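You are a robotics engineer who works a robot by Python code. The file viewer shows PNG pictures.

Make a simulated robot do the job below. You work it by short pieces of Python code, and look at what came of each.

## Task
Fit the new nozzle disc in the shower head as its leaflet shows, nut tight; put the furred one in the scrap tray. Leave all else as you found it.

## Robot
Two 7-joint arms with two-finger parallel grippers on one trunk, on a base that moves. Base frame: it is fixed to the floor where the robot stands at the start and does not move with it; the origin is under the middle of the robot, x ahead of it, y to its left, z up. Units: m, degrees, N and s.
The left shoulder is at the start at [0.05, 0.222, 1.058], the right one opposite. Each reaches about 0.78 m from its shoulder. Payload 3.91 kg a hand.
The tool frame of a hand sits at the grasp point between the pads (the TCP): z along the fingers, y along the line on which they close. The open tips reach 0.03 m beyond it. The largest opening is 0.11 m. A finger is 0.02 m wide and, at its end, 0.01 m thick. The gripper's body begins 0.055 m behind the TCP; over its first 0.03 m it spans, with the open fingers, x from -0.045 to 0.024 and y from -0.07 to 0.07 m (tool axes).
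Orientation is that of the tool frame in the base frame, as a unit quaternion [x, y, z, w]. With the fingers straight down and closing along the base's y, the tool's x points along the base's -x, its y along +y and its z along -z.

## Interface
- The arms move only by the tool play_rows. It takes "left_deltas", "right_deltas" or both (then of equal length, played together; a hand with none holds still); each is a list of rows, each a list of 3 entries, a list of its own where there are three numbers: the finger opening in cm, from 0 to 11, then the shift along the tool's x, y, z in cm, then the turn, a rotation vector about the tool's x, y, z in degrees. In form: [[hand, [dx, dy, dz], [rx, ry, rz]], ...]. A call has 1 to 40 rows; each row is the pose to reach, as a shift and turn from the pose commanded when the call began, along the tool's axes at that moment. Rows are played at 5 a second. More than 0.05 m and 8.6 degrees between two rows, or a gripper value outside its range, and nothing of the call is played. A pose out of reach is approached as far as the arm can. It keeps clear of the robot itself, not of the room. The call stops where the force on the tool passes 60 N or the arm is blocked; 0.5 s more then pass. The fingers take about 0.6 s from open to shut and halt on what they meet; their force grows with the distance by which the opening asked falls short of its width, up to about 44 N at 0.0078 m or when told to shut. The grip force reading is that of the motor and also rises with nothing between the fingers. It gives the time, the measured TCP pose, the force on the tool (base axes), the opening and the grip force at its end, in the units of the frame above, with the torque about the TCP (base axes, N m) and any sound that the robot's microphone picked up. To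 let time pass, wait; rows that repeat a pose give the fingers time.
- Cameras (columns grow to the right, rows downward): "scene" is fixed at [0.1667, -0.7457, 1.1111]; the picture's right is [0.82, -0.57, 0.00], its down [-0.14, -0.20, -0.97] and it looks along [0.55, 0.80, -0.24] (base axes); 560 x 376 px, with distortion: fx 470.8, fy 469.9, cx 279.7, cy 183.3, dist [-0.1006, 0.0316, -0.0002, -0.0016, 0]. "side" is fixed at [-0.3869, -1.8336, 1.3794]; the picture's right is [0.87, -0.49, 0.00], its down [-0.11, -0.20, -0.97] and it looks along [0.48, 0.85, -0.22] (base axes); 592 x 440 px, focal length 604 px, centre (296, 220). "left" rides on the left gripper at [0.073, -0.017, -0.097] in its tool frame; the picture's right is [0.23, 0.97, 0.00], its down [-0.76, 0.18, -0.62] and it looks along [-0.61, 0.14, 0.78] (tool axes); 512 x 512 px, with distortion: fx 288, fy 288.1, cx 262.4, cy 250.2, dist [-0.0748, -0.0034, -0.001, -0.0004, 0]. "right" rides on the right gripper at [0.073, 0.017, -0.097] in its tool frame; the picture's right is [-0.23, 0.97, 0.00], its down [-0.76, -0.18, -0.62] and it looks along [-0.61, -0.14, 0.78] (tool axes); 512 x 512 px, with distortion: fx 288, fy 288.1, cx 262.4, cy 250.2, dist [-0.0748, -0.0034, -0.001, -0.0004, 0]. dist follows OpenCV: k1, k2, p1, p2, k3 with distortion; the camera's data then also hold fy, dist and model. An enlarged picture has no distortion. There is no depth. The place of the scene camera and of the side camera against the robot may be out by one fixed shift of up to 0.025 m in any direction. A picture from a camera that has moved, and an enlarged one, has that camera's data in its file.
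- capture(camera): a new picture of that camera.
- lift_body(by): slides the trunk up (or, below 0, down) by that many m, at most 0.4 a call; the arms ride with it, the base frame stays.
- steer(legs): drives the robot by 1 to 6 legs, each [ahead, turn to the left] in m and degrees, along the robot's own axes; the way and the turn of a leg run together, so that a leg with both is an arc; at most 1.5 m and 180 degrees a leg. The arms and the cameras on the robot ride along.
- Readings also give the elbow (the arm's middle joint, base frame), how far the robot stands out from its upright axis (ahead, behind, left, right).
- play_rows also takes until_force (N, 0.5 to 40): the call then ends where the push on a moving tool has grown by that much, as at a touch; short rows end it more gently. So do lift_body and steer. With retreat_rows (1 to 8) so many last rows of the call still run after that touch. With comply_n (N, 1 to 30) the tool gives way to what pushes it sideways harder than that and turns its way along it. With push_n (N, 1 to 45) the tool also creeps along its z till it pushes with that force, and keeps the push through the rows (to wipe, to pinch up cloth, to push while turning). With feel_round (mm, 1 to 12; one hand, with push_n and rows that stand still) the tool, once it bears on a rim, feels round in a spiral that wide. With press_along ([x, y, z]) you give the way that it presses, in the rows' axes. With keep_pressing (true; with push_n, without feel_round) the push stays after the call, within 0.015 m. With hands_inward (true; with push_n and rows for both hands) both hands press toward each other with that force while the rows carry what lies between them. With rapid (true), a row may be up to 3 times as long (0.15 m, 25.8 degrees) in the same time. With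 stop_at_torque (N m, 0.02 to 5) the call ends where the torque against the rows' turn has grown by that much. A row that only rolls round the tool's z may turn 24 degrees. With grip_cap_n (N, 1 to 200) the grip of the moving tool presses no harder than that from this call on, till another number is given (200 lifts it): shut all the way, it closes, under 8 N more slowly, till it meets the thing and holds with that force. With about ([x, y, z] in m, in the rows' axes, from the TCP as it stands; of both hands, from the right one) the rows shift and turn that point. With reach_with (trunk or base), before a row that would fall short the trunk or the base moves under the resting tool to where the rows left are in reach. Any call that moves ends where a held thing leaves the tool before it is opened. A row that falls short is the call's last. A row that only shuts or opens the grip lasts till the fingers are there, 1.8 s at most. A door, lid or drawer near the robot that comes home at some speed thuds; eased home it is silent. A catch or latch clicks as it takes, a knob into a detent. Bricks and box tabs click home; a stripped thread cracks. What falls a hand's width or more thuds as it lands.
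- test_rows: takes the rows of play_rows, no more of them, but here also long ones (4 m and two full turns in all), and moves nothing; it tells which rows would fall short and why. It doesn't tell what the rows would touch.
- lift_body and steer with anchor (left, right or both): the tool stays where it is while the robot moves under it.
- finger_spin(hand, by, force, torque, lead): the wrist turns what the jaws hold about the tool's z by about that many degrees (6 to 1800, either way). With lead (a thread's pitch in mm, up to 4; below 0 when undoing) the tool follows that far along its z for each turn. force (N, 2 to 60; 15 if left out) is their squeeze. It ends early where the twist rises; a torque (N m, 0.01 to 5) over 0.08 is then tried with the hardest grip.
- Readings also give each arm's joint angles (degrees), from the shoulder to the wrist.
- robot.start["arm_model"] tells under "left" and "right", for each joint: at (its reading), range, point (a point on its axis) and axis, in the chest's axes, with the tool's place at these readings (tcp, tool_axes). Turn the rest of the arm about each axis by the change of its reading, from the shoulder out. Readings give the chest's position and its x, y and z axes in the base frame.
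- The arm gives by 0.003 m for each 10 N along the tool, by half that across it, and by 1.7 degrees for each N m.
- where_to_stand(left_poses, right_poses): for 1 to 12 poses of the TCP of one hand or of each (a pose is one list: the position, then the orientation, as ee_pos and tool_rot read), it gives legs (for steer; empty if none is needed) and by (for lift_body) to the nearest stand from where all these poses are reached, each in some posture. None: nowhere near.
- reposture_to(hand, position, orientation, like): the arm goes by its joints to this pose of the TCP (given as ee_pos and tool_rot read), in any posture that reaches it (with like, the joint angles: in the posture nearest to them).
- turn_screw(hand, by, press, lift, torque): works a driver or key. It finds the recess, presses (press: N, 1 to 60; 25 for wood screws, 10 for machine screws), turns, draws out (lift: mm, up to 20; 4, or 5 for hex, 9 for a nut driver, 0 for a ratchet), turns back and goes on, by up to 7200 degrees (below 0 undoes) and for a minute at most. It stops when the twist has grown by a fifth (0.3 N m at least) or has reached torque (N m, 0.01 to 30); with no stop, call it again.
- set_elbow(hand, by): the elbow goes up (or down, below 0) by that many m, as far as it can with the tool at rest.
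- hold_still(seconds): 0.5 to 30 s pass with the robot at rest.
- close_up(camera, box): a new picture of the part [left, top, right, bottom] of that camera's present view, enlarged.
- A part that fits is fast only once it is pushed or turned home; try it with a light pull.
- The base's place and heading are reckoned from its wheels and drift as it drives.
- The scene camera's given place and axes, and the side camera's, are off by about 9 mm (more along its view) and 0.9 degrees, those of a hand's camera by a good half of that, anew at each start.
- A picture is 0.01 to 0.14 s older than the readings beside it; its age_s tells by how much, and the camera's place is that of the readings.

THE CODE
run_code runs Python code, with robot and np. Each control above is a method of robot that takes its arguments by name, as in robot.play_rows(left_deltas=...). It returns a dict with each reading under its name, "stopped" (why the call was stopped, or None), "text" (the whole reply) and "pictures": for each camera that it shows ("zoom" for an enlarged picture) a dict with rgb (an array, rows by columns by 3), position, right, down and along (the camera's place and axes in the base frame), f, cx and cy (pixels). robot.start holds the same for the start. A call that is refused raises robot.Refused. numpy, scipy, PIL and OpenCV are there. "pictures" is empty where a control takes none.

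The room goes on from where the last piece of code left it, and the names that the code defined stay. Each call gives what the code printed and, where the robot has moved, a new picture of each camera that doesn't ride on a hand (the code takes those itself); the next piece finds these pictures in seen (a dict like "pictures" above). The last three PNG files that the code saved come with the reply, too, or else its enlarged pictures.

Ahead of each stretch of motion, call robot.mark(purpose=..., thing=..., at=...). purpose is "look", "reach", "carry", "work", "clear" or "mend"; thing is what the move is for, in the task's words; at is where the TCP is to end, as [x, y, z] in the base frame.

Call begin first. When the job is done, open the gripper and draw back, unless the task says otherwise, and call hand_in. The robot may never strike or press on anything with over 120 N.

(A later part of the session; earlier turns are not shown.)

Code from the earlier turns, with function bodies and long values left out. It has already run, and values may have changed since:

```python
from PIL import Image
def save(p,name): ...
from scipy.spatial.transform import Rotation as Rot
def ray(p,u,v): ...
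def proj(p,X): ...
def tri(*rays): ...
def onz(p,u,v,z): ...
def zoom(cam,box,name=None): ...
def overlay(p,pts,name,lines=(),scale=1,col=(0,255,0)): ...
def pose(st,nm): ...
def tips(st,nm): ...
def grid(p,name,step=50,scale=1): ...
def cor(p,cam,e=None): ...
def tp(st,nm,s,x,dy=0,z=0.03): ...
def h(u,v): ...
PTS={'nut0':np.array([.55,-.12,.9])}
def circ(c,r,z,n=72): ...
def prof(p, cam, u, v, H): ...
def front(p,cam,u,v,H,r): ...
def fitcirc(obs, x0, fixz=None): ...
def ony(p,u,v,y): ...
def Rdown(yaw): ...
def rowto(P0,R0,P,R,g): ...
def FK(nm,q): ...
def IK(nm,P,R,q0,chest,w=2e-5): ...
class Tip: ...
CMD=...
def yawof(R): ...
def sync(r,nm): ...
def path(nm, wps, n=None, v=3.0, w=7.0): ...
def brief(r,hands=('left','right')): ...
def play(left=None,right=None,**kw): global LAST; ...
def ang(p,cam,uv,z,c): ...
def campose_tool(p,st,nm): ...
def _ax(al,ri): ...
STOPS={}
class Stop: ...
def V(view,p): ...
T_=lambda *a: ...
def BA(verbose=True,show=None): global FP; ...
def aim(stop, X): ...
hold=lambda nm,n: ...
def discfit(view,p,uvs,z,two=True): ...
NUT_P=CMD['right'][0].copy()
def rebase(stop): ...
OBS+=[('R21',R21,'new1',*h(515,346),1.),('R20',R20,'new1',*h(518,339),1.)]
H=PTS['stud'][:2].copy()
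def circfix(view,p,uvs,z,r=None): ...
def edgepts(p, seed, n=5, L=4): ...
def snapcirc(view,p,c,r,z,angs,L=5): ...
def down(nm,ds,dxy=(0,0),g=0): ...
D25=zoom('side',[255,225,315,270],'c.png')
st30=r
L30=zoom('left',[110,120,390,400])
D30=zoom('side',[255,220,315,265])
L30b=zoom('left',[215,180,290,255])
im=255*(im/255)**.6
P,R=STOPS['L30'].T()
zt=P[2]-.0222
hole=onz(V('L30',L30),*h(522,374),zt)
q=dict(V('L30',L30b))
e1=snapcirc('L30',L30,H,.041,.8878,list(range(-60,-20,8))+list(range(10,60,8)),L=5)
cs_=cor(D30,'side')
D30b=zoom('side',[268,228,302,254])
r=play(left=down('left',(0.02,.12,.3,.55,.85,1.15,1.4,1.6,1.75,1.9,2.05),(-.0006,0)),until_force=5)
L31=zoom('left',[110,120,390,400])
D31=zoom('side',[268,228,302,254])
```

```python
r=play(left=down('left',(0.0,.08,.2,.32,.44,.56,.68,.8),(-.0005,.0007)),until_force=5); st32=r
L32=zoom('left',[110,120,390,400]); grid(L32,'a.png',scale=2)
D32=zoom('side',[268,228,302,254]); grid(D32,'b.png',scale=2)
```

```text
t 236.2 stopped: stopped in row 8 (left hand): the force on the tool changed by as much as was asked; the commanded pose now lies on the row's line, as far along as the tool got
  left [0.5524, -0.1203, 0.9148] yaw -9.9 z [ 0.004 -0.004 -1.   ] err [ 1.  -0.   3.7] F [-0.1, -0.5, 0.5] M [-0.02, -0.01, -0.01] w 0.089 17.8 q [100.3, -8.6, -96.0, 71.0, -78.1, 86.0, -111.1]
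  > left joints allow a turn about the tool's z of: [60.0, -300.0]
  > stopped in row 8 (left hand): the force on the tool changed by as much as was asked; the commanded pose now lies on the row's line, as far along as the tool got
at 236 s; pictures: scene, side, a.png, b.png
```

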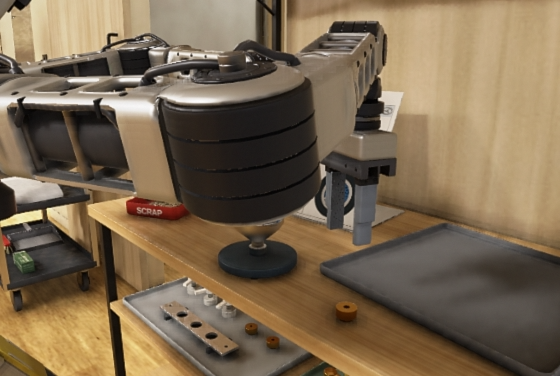

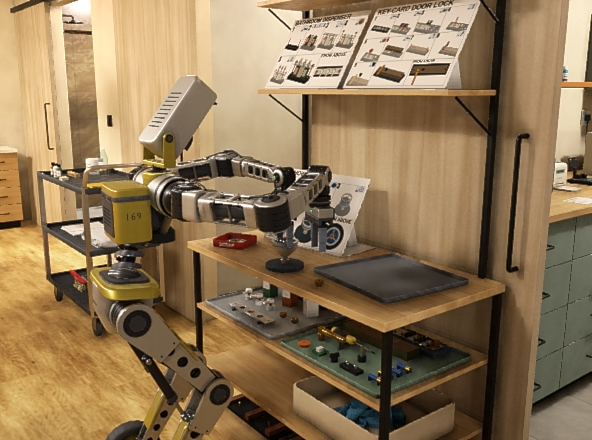

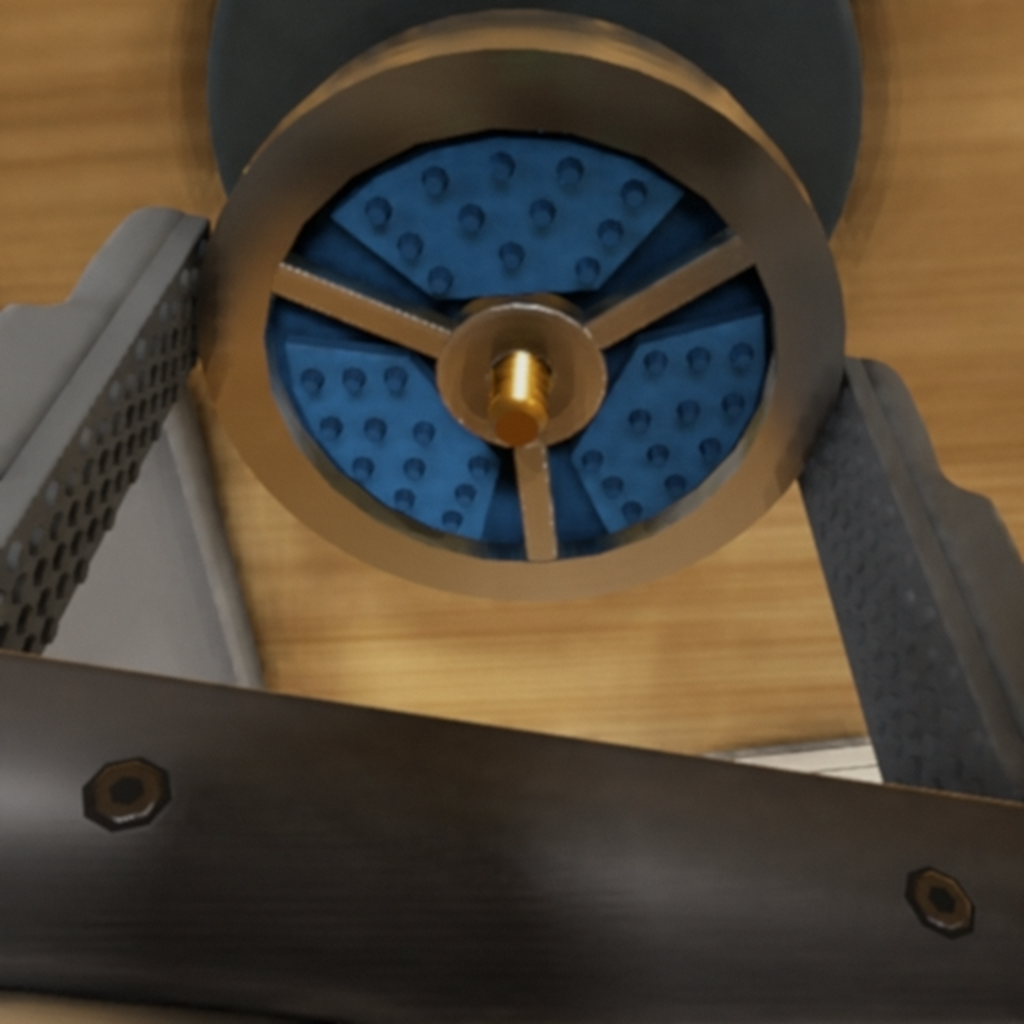

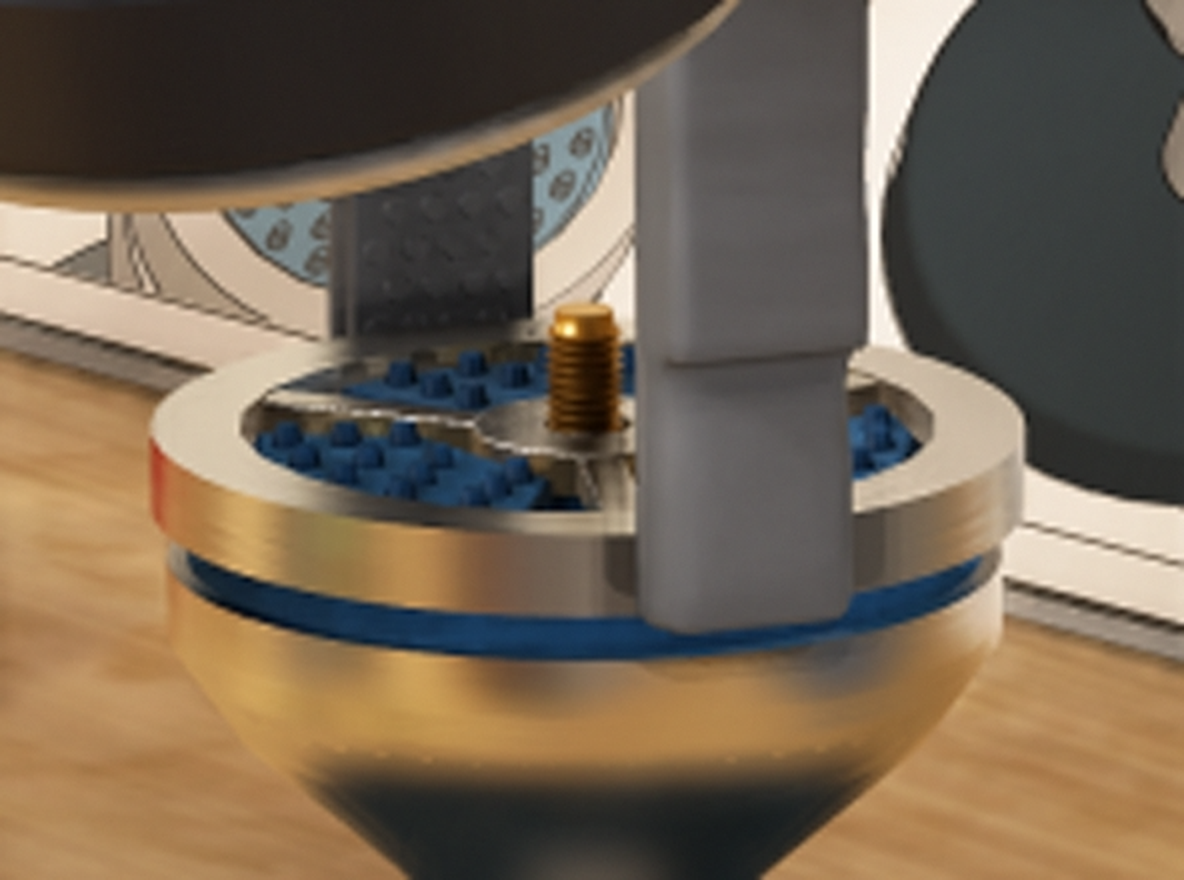

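```python
R32=zoom('right',[222,108,302,188]); save(R32,'c.png'); Stop('R32',st32,'right',R32)
P0=CMD['left'][0].copy(); Rl=CMD['left'][1]
Pw=np.array([.48,.11,.98])
robot.mark(purpose='clear',thing='spoked ring',at=Pw.tolist())
ll=[[9.7,[0,0,0],[0,0,0]],[10.3,[0,0,0],[0,0,0]]]; CMD['left'][2]=10.3
ll+=path('left',[(P0+[0,0,.025],Rl,10.5),([.548,-.09,.968],-9,10.8),([.51,.03,.98],-4,11),(Pw,0,11)])
rebase('R32')
rr=hold('right',6)+path('right',[([NUT_P[0],NUT_P[1],.866],-10,4.6)],n=len(ll)-6)
r=play(left=ll,right=rr); st33=r
R33=zoom('right',[185,130,355,300]); grid(R33,'a.png',scale=2); Stop('R33',st33,'right',R33)
S33=zoom('scene',[315,270,385,330]); grid(S33,'b.png',scale=2)
```

```text
R32 cam-vs-tcp [-1.2 -0.6 -0.9] [ 0.07 -0.1  -0.05]
t 239.8 stopped: None
  left [0.478, 0.1108, 0.9817] yaw -0.3 z [ 0.002 -0.002 -1.   ] err [-2.   0.8  1.7] F [1.0, -0.3, -0.3] M [-0.02, 0.03, 0.0] w 0.1099 0.1 q [109.0, 38.5, -89.6, 120.3, -71.1, 93.0, -98.0]
  right [0.5549, -0.3364, 0.8671] yaw -10.1 z [-0.004  0.    -1.   ] err [0.7 0.  1.1] F [-0.1, 0.0, 0.5] M [-0.01, 0.04, -0.01] w 0.0464 0.1 q [80.2, 69.3, -80.6, 106.4, -93.1, 91.4, -133.1]
  > left joints allow a turn about the tool's z of: [80.0, -300.0]
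  > right joints allow a turn about the tool's z of: [300.0, -40.0]
R33 cam-vs-tcp [-1.3  0.6 -1. ] [ 0.05  0.02 -0.02]
at 240 s; pictures: scene, side, c.png, a.png, b.png
```

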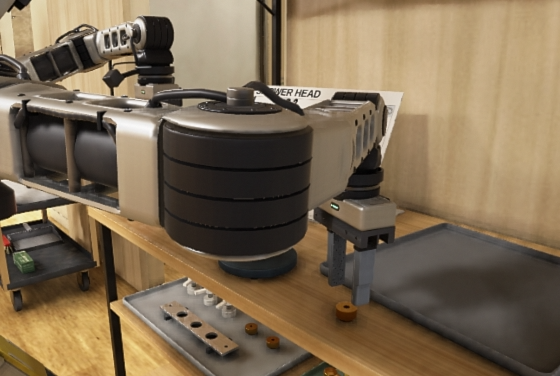

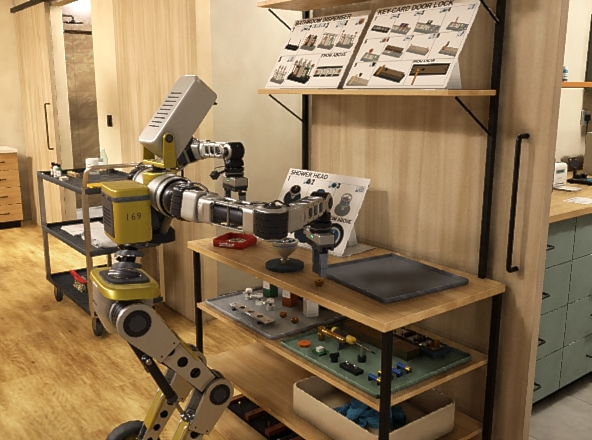

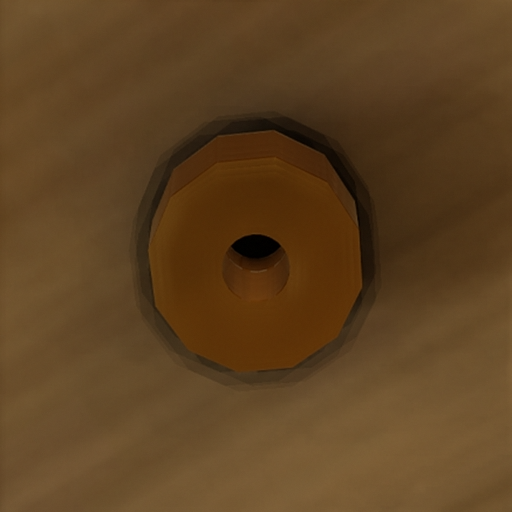

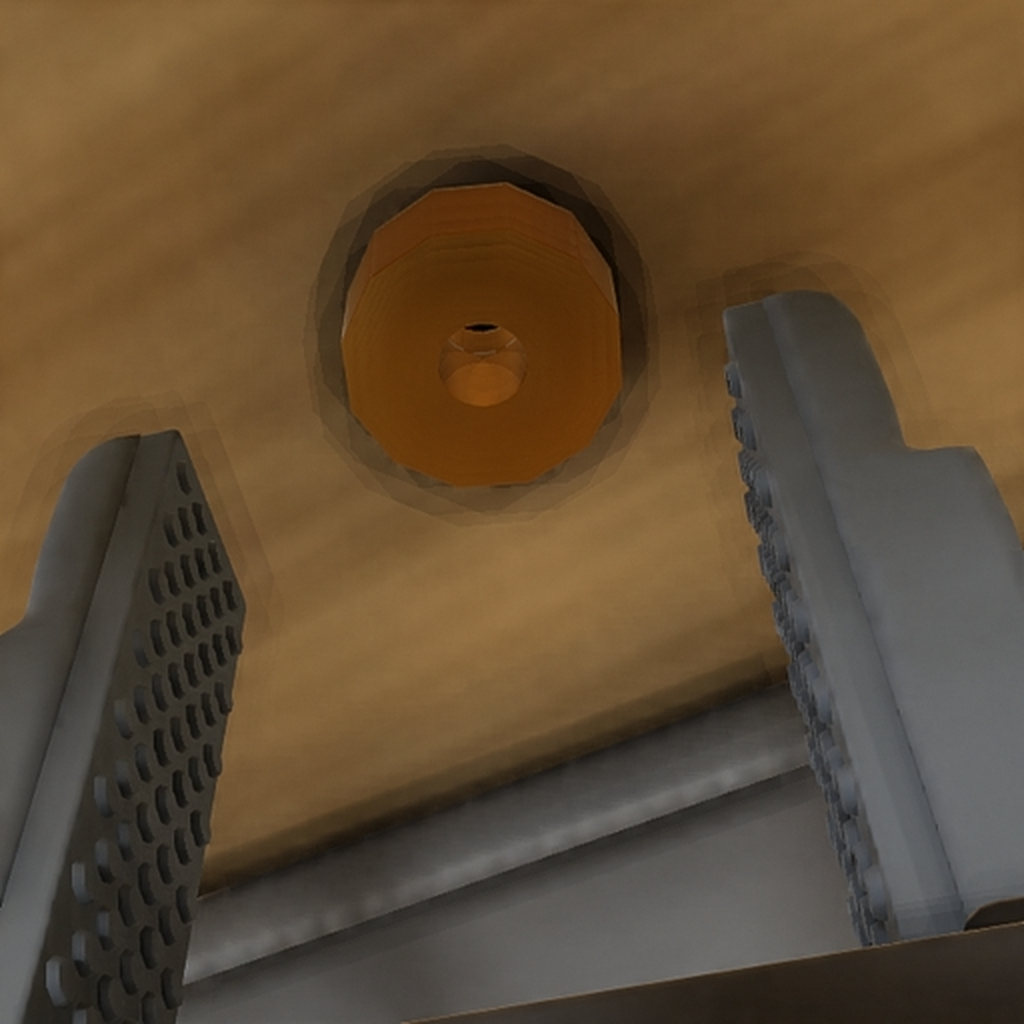

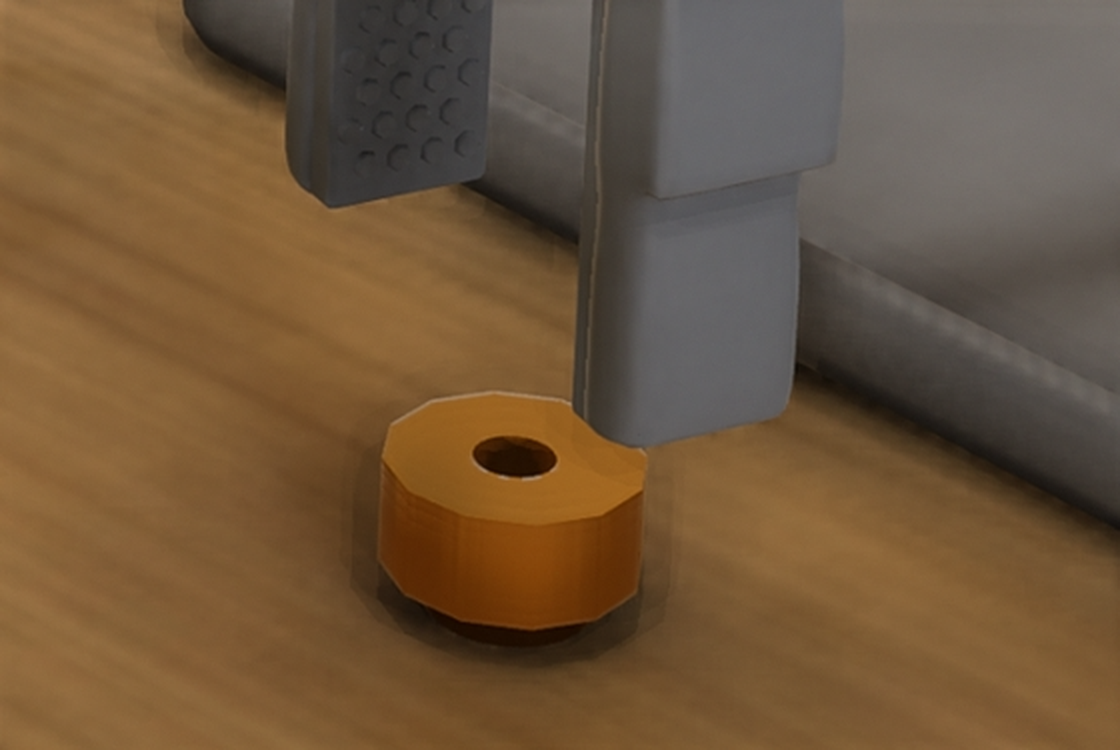

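```python
PTS['nut1']=np.array([.554,-.336,.816])
OBS+=[('R33',R33,'nut1',*h(483,365),1.),('R32',R32,'nut1',256,268,1.5),('scene',S33,'nut1',*h(515,457),1.),
      ('scene',S33,T_('R33',1,1),*h(332,209),1.2),('scene',S33,T_('R33',1,-1),*h(486,176),1.2),('scene',S33,T_('R33',-1,1),*h(573,410),1.2)]
BA(verbose=False); print(PTS['nut1'],STOPS['R33'].tool(PTS['nut1'])*1000,PTS['stud'])
c=PTS['nut1'][:2]
print([ang(STOPS['R33'].cam(R33),'side',uv,PTS['nut1'][2],c) for uv in []])
X=[onz(V('R32',R32),*uv,PTS['nut1'][2])[:2]-c for uv in[(275,157),(216,164),(149,252),(155,306),(361,287),(356,229),(240,372)]]
print([round(np.degrees(np.arctan2(x[1],x[0]))%30,1) for x in X])
rebase('R33')
Pg=PTS['nut1']+[0,0,.0185]
robot.mark(purpose='reach',thing='nut',at=Pg.tolist())
r=play(right=path('right',[(Pg,-10,3.8)],n=6),until_force=4); st34=r
R34=zoom('right',[185,150,395,360]); grid(R34,'a.png',scale=2); Stop('R34',st34,'right',R34)
S34=zoom('scene',[315,270,385,330]); grid(S34,'b.png',scale=2)
print(proj(V('R34',R34),PTS['nut1'])*2+.5)
```

```text
[ 0.5546 -0.3352  0.8158] [-0.2616  1.3229 50.15  ] [ 0.5528 -0.1218  0.905 ]
[]
[np.float64(26.9), np.float64(27.7), np.float64(28.2), np.float64(27.2), np.float64(26.5), np.float64(27.9), np.float64(27.9)]
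t 241.9 stopped: None
  right [0.5558, -0.3367, 0.8339] yaw -9.9 z [ 0.004  0.002 -1.   ] err [ 1.2 -1.5 -0.4] F [1.0, 0.2, -0.7] M [0.04, 0.0, 0.01] w 0.0376 0.1 q [76.4, 68.9, -82.1, 105.9, -96.0, 86.7, -133.1]
  > right joints allow a turn about the tool's z of: [300.0, -40.0]
R34 cam-vs-tcp [-0.8  1.3  0.1] [ 0.01  0.13 -0.11]
[[384.2024 328.358 ]]
at 242 s; pictures: scene, side, a.png, b.png
```

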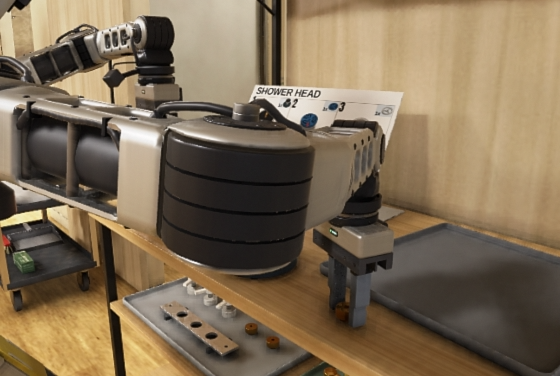

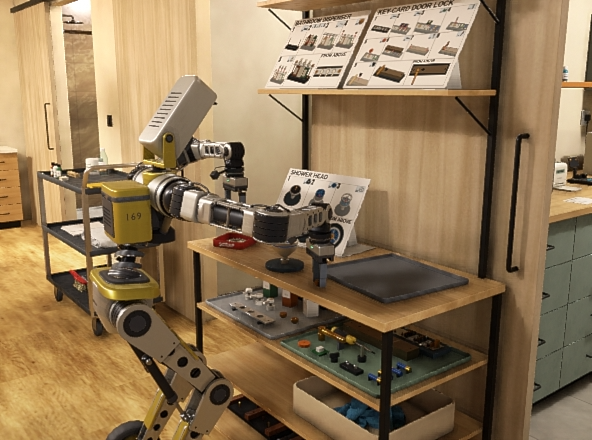

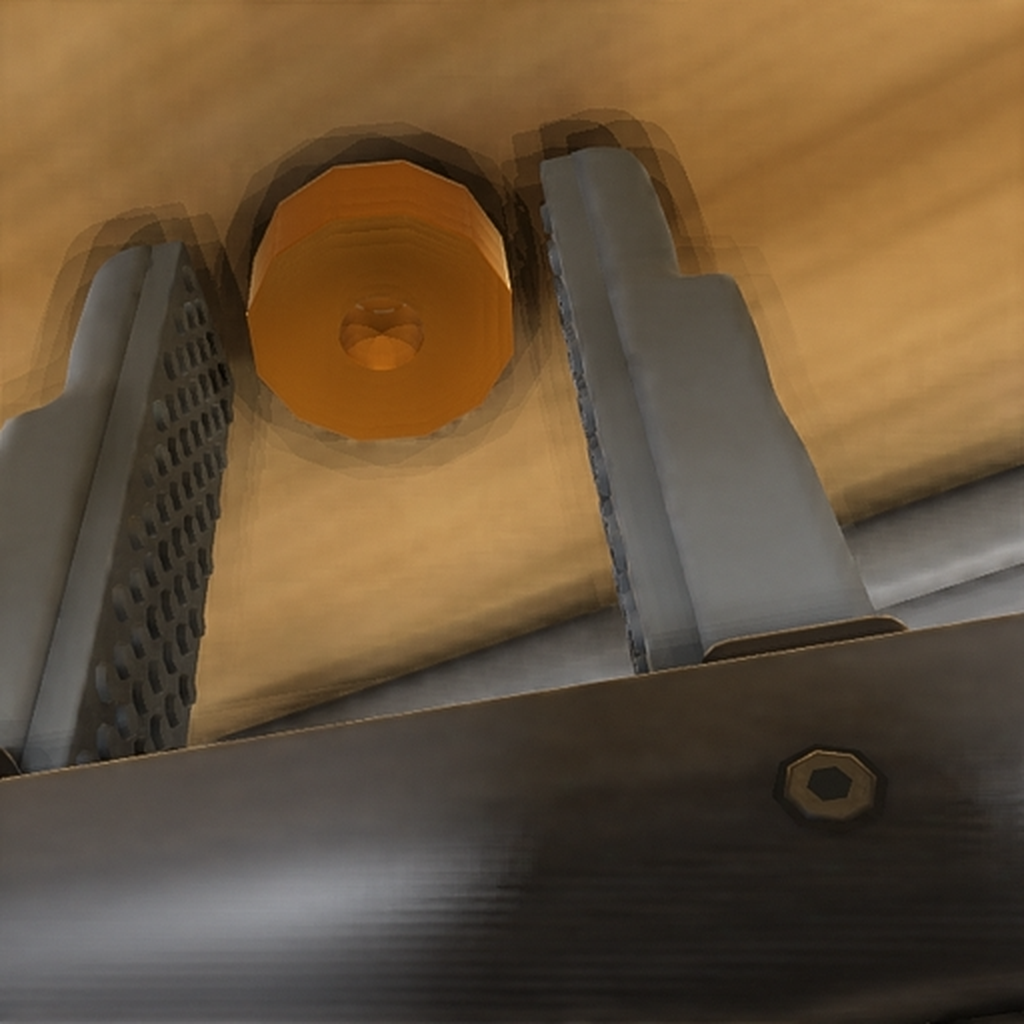

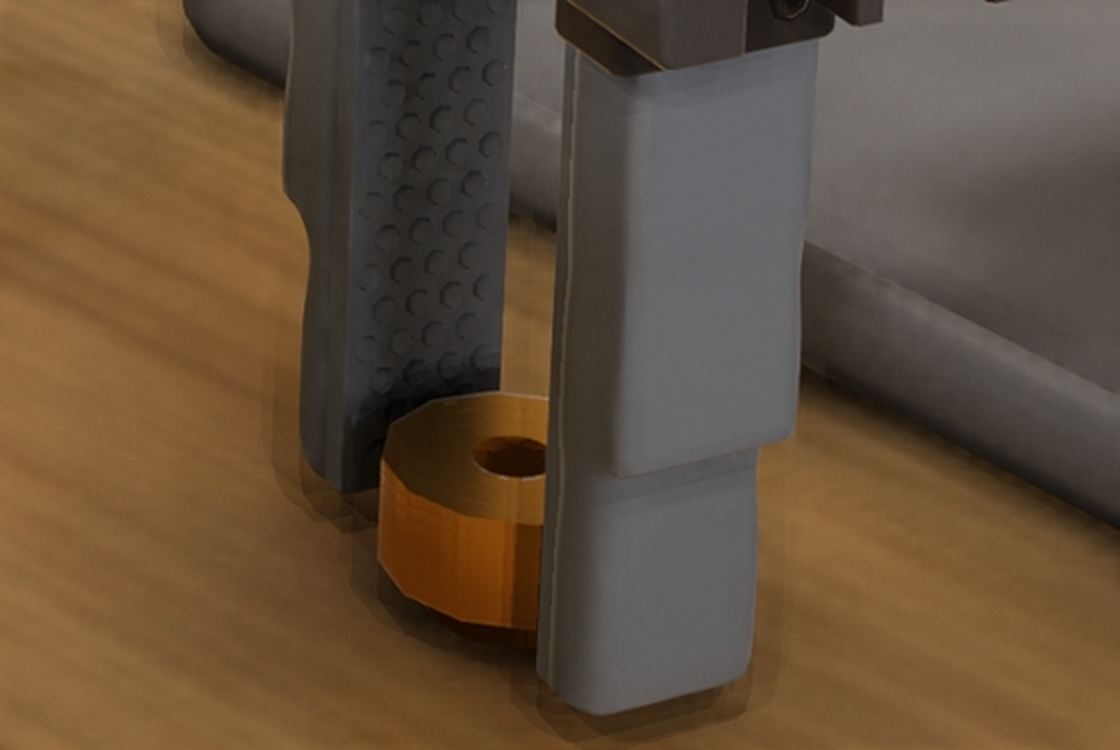

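```python
X=onz(V('R34',R34),*h(382,334),PTS['nut1'][2]); t_=STOPS['R34'].tool(X); print(t_*1000)
r=play(right=[[3.2,[t_[0]*100,t_[1]*100,0],[0,0,4]]]+[[0,[t_[0]*100,t_[1]*100,0],[0,0,7]]]*2,grip_cap_n=15); st35=r
R35=zoom('right',[185,150,395,360]); save(R35,'c.png')
assert .024<r['right_grip_width']<.029
sync(r,'right'); P0=CMD['right'][0].copy(); Rr=CMD['right'][1]; print(Rr.apply([0,0,1]))
Ry=Rot.from_euler('z',40-yawof(Rr),degrees=True)*Rr
robot.mark(purpose='carry',thing='nut',at=[float(H[0]),float(H[1]),.934])
r=play(right=path('right',[(P0+[0,0,.025],Rr,0),([.555,-.29,.92],0,0),([.554,-.19,.958],25,0),([H[0],H[1]-.008,.955],Ry,0),([H[0],H[1],.948],Ry,0)])); st36=r
R36=zoom('right',[150,70,400,320]); grid(R36,'a.png',scale=2); Stop('R36',st36,'right',R36)
S36=zoom('scene',[222,175,294,235]); grid(S36,'b.png',scale=2)
```

```text
[ 0.5287  0.4443 18.1617]
t 243.0 stopped: None
  right [0.5534, -0.3367, 0.8346] yaw -17.1 z [ 0.002 -0.    -1.   ] err [-0.8 -2.   0.3] F [0.4, -0.2, -0.2] M [-0.05, -0.02, 0.03] w 0.0264 13.2 q [76.2, 69.0, -81.7, 106.1, -96.1, 86.8, -125.9]
  > right joints allow a turn about the tool's z of: [290.0, -40.0]
[ 0.002  -0.0003 -1.    ]
t 246.1 stopped: None
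  right [0.5517, -0.1199, 0.9477] yaw 40.2 z [ 0.006  0.007 -1.   ] err [-1.1  1.9 -0.3] F [0.6, 0.5, 0.0] M [0.01, -0.01, -0.02] w 0.0262 11.9 q [89.6, 36.0, -76.9, 107.0, -86.7, 102.1, -148.9]
  > right joints allow a turn about the tool's z of: [320.0, -20.0]
R36 cam-vs-tcp [ 0.4  0.6 -1.1] [-0.14  0.1  -0.11]
at 246 s; pictures: scene, side, c.png, a.png, b.png
```

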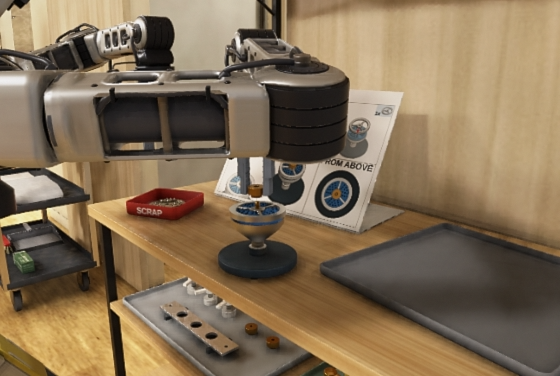

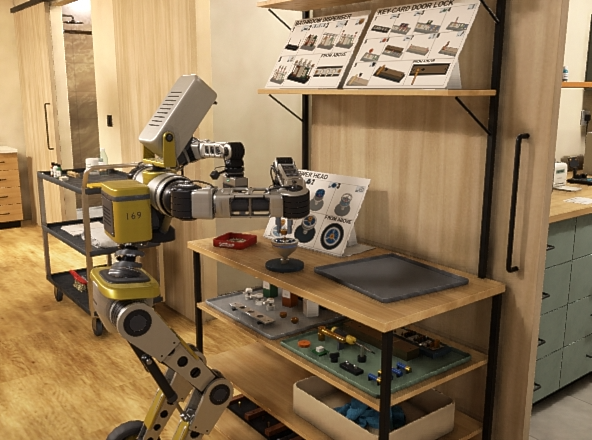

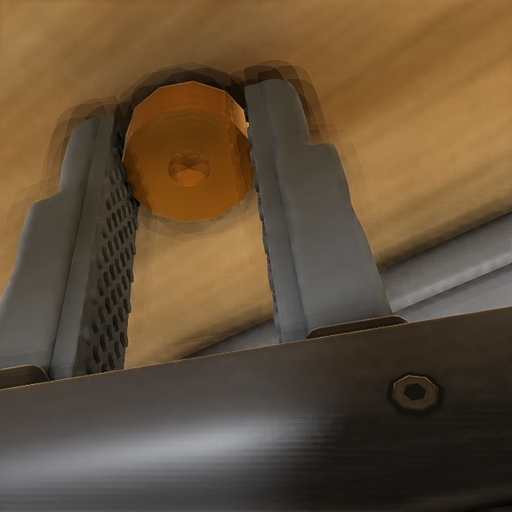

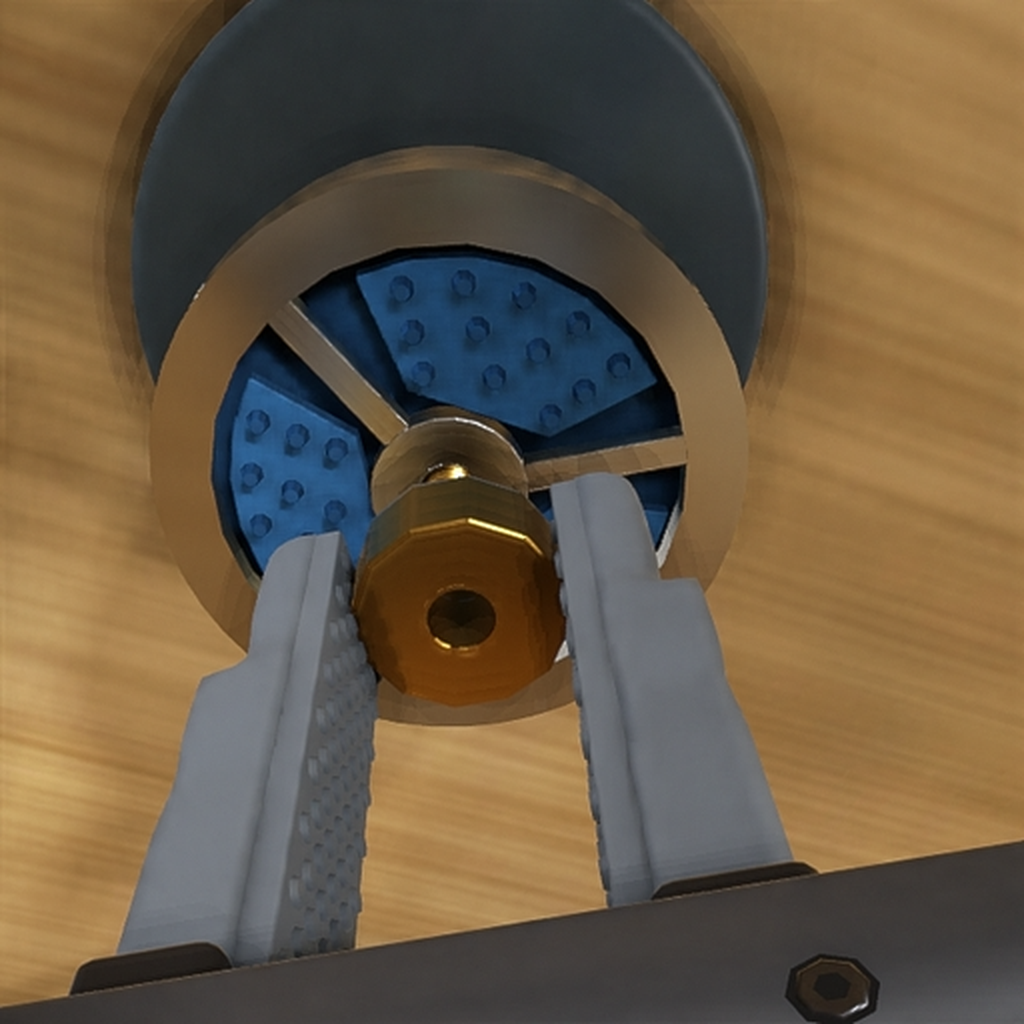

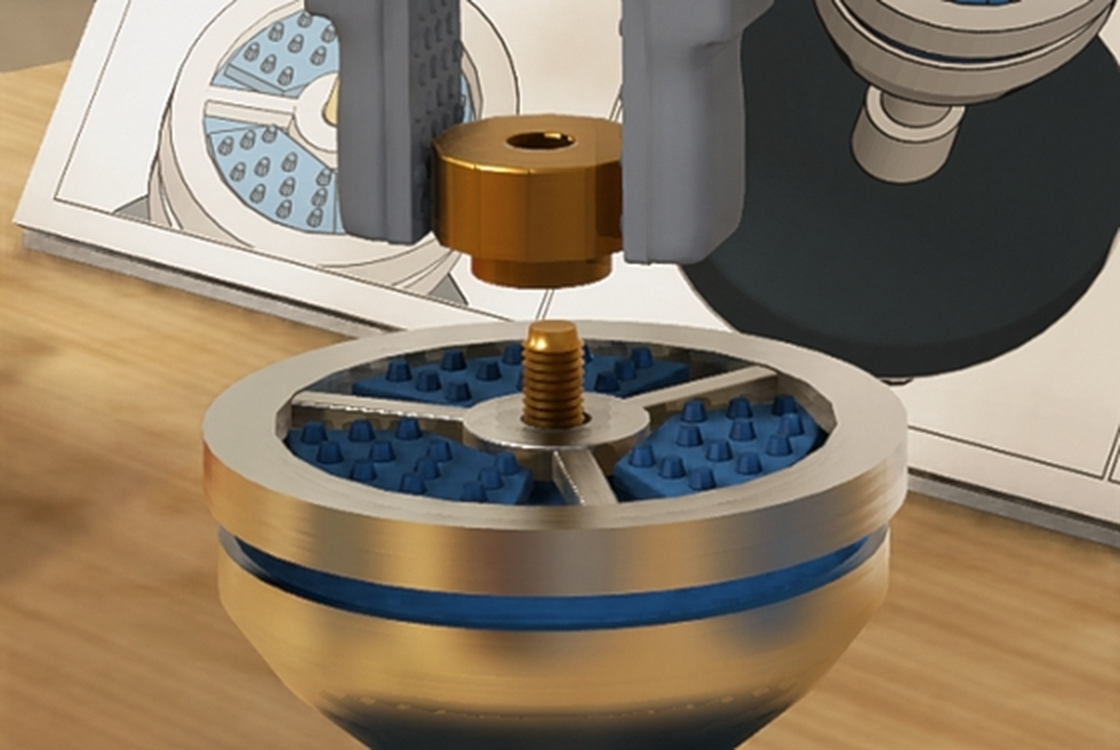

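```python
def nutoff(stop,pic,uvh,Spic,uvs):
    P,R=STOPS[stop].T()
    e=snapcirc(stop,pic,H,.0449,.8924,list(range(-60,-20,8))+list(range(130,175,8))+list(range(-100,-60,8))+list(range(60,130,8)),L=4)
    c,res=circfix(stop,pic,e,.8924); 
    e=[a for a,b in zip(e,res) if abs(b)<.35]; c,res=circfix(stop,pic,e,.8924); print('ring by hand cam',c,res)
    e=snapcirc('scene',Spic,H,.0449,.8924,list(range(-200,-30,12))+[-20,-10,0,10,20,30,110,120,130,140,150],L=3); c2,res=circfix('scene',Spic,e,.8924)
    e=[a for a,b in zip(e,res) if abs(b)<.5]; c2,res=circfix('scene',Spic,e,.8924); print('ring by scene',c2,res)
    sh=np.array([*(c2[:2]-c[:2]),0])
    o,d=ray(V(stop,pic),*h(*uvh)); X,err=tri((o+sh,d),ray(cor(Spic,'scene'),*h(*uvs))); print('nut top',X,err,'in tool',STOPS[stop].tool(X-sh)*1000,'stud',PTS['stud'])
    return X
Xt=nutoff('R36',R36,(462,619),S36,(541,141))
print((PTS['stud']-Xt)*1000)
o,d=ray(cor(S36,'scene'),*h(553,327)); n=np.array([d[1],-d[0]])/np.linalg.norm(d[:2]); print(n@(PTS['stud'][:2]-o[:2])*1000)
```

```text
ring by hand cam [ 0.5532 -0.1209  0.0449] [-0.09  0.05 -0.03 -0.03 -0.08 -0.01 -0.06  0.05 -0.1  -0.05  0.15  0.07
  0.21 -0.13 -0.16 -0.03  0.11 -0.01 -0.02  0.15  0.  ]
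ring by scene [ 0.5538 -0.1206  0.045 ] [-0.1  -0.02 -0.11 -0.1  -0.03 -0.08  0.17 -0.12  0.11  0.15  0.09  0.1
 -0.02 -0.18 -0.18  0.08  0.12 -0.09  0.03 -0.09  0.24 -0.01  0.14 -0.01
 -0.08]
nut top [ 0.5526 -0.1193  0.9288] [0.00014420964945735214, 0.0001442096494572721] in tool [-0.0443 -0.047  18.5052] stud [ 0.5528 -0.1218  0.905 ]
[  0.1619  -2.4965 -23.843 ]
-0.01115492447321163
at 246 s; pictures: none, as the robot has not moved
```

```python
rebase('R36'); print(CMD['right'][0])
r=play(right=path('right',[([.55285,-.1209,CMD['right'][0][2]-.0062],40,0)],n=3)); st37=r
R37=zoom('right',[150,70,400,320]); grid(R37,'a.png',scale=2); Stop('R37',st37,'right',R37)
S37=zoom('scene',[222,175,294,235]); grid(S37,'b.png',scale=2)
e=snapcirc('R37',R37,H,.0449,.8924,list(range(-60,-20,8))+list(range(130,175,8))+list(range(-100,-60,8))+list(range(60,130,8)),L=4)
c,res=circfix('R37',R37,e,.8924); e=[a for a,b in zip(e,res) if abs(b)<.35]; c,res=circfix('R37',R37,e,.8924)
P,R=STOPS['R37'].T(); print(c,P+R@[0,0,.0185],(c[:2]-(P+R@[0,0,.035])[:2])*1000)
```

```text
[ 0.5518 -0.1197  0.9473]
t 246.9 stopped: None
  right [0.5523, -0.1218, 0.942] yaw 40.1 z [-0.001 -0.003 -1.   ] err [-0.5 -0.9  0.9] F [-0.3, 0.2, -1.1] M [0.01, 0.01, -0.03] w 0.0262 12.1 q [89.1, 36.0, -77.4, 106.9, -87.3, 101.9, -149.2]
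  > right joints allow a turn about the tool's z of: [320.0, -20.0]
R37 cam-vs-tcp [ 1.   1.7 -2.2] [-0.09 -0.06  0.08]
[ 0.5532 -0.1211  0.0446] [ 0.5526 -0.1212  0.9227] [0.5429 0.1567]
at 247 s; pictures: scene, side, a.png, b.png
```

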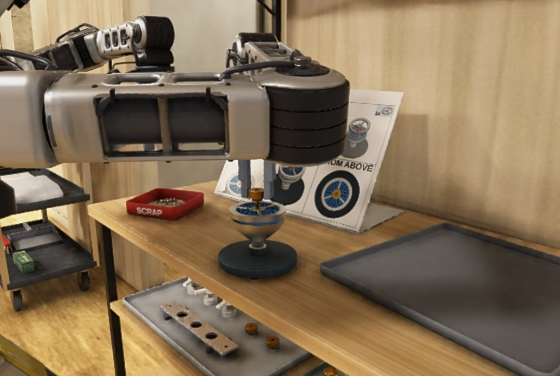

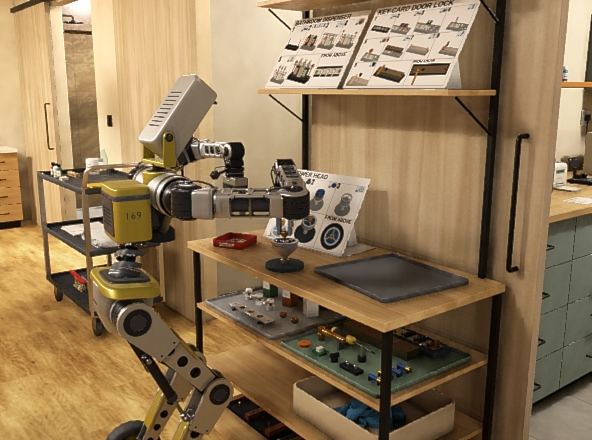

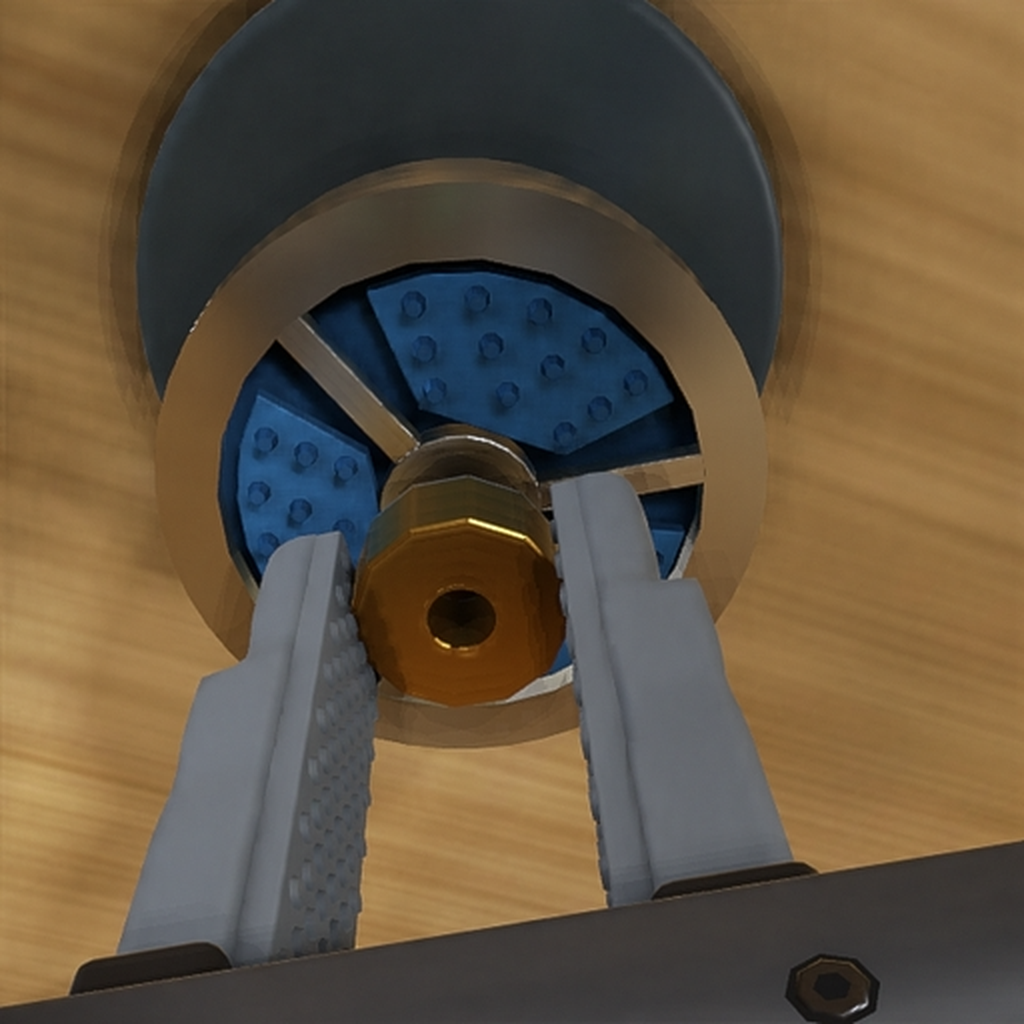

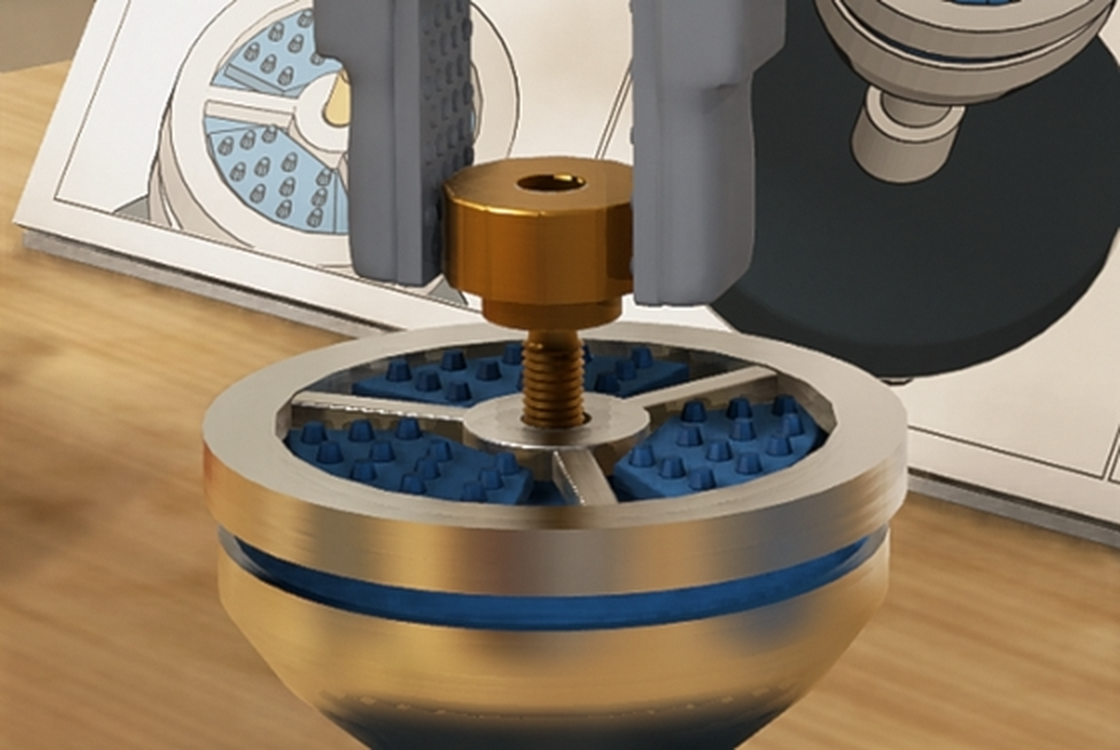

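```python
r=play(right=down('right',(.15,.3,.45,.6,.72,.84,.96,1.08),(.0001,0)),until_force=3.5); st38=r
R38=zoom('right',[185,150,395,360]); save(R38,'a.png')
S38=zoom('scene',[222,175,294,235]); grid(S38,'b.png',scale=2)
```

```text
t 248.8 stopped: stopped in row 7 (right hand): the force on the tool changed by as much as was asked; the commanded pose now lies on the row's line, as far along as the tool got
  right [0.5533, -0.1211, 0.9338] yaw 40.1 z [-0.001 -0.003 -1.   ] err [ 0.4 -0.2  3.5] F [0.0, -0.6, 0.5] M [0.03, 0.0, 0.05] w 0.0254 12.6 q [88.2, 36.0, -77.9, 107.0, -88.3, 101.1, -149.3]
  > right joints allow a turn about the tool's z of: [320.0, -20.0]
  > stopped in row 7 (right hand): the force on the tool changed by as much as was asked; the commanded pose now lies on the row's line, as far along as the tool got
at 249 s; pictures: scene, side, a.png, b.png
```

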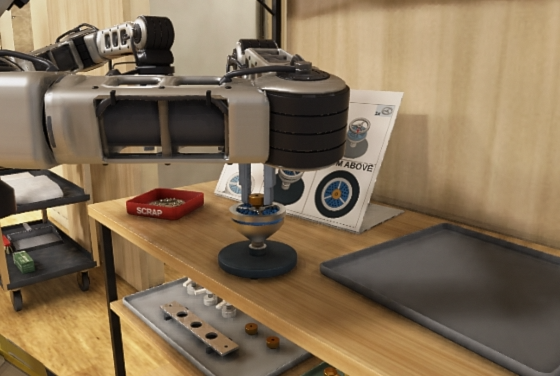

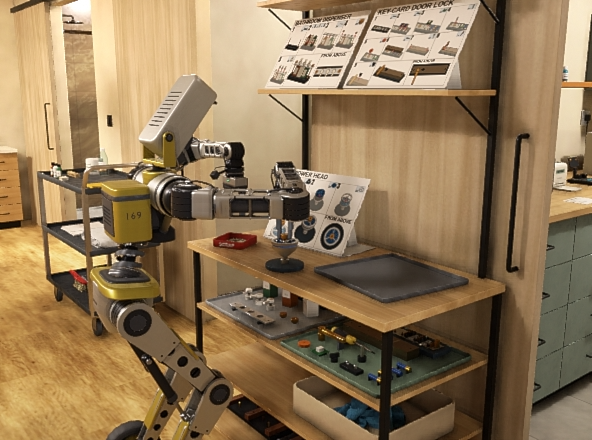

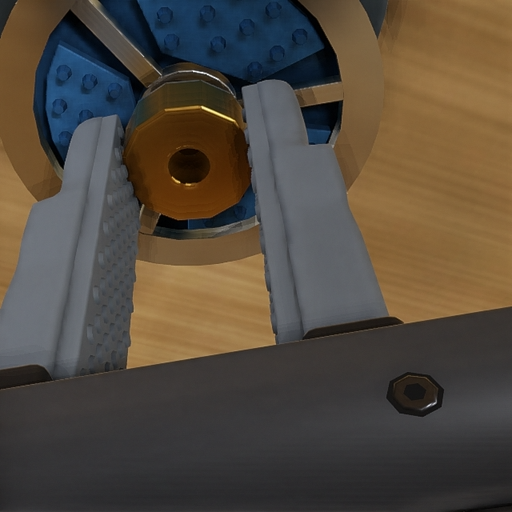

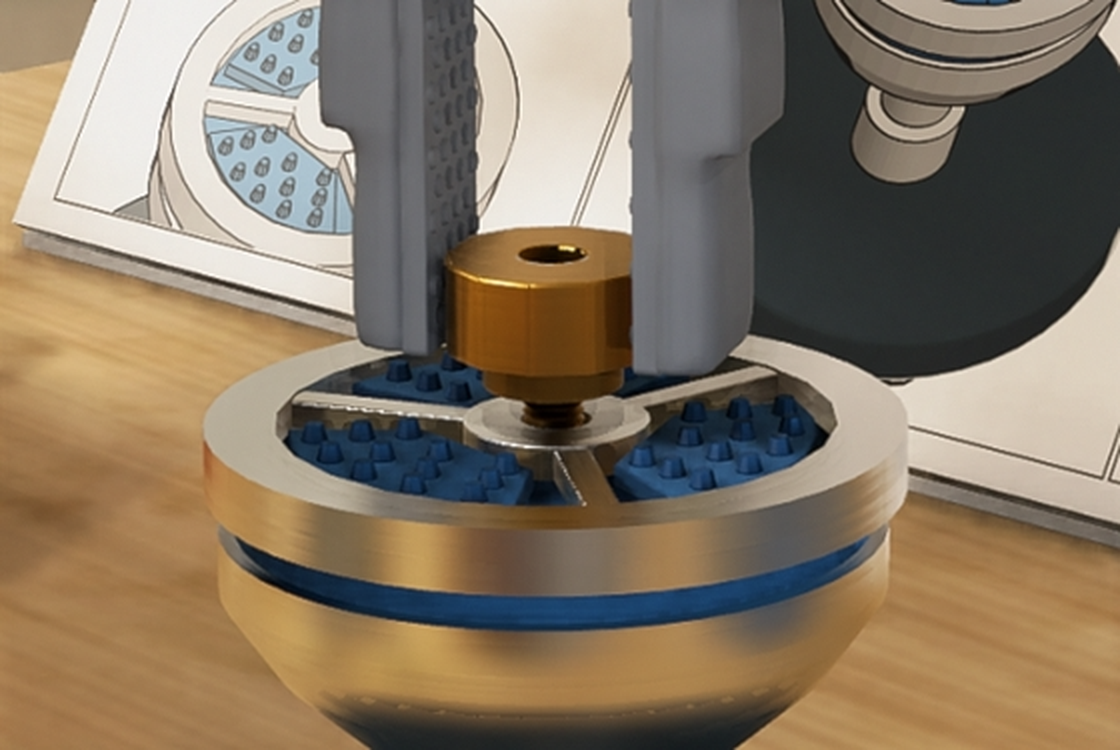

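```python
robot.mark(purpose='work',thing='nut',at=[float(H[0]),float(H[1]),.928])
A=[6,18]+list(range(36,271,18))+[280]
rows=[[0,[0,0,.125*a/360],[0,0,float(a)]] for a in A]
print(robot.test_rows(right_deltas=rows)['text'])
r=play(right=rows,push_n=3,stop_at_torque=.2); st39=r
S39=zoom('scene',[222,175,294,235]); grid(S39,'b.png',scale=2)
R39=zoom('right',[185,150,395,360]); save(R39,'a.png')
```

```text
every row is in reach
t 252.7 stopped: None
  right [0.553, -0.1214, 0.9317] yaw 119.9 z [-0.005 -0.004 -1.   ] err [-0.3 -0.3 -1.1] F [-1.9, 1.3, 3.2] M [0.03, 0.07, 0.04] w 0.0255 12.1 q [87.6, 35.8, -77.5, 106.7, -88.4, 101.6, 131.1]
  > right joints allow a turn about the tool's z of: [40.0, -300.0]
at 253 s; pictures: scene, side, b.png, a.png
```

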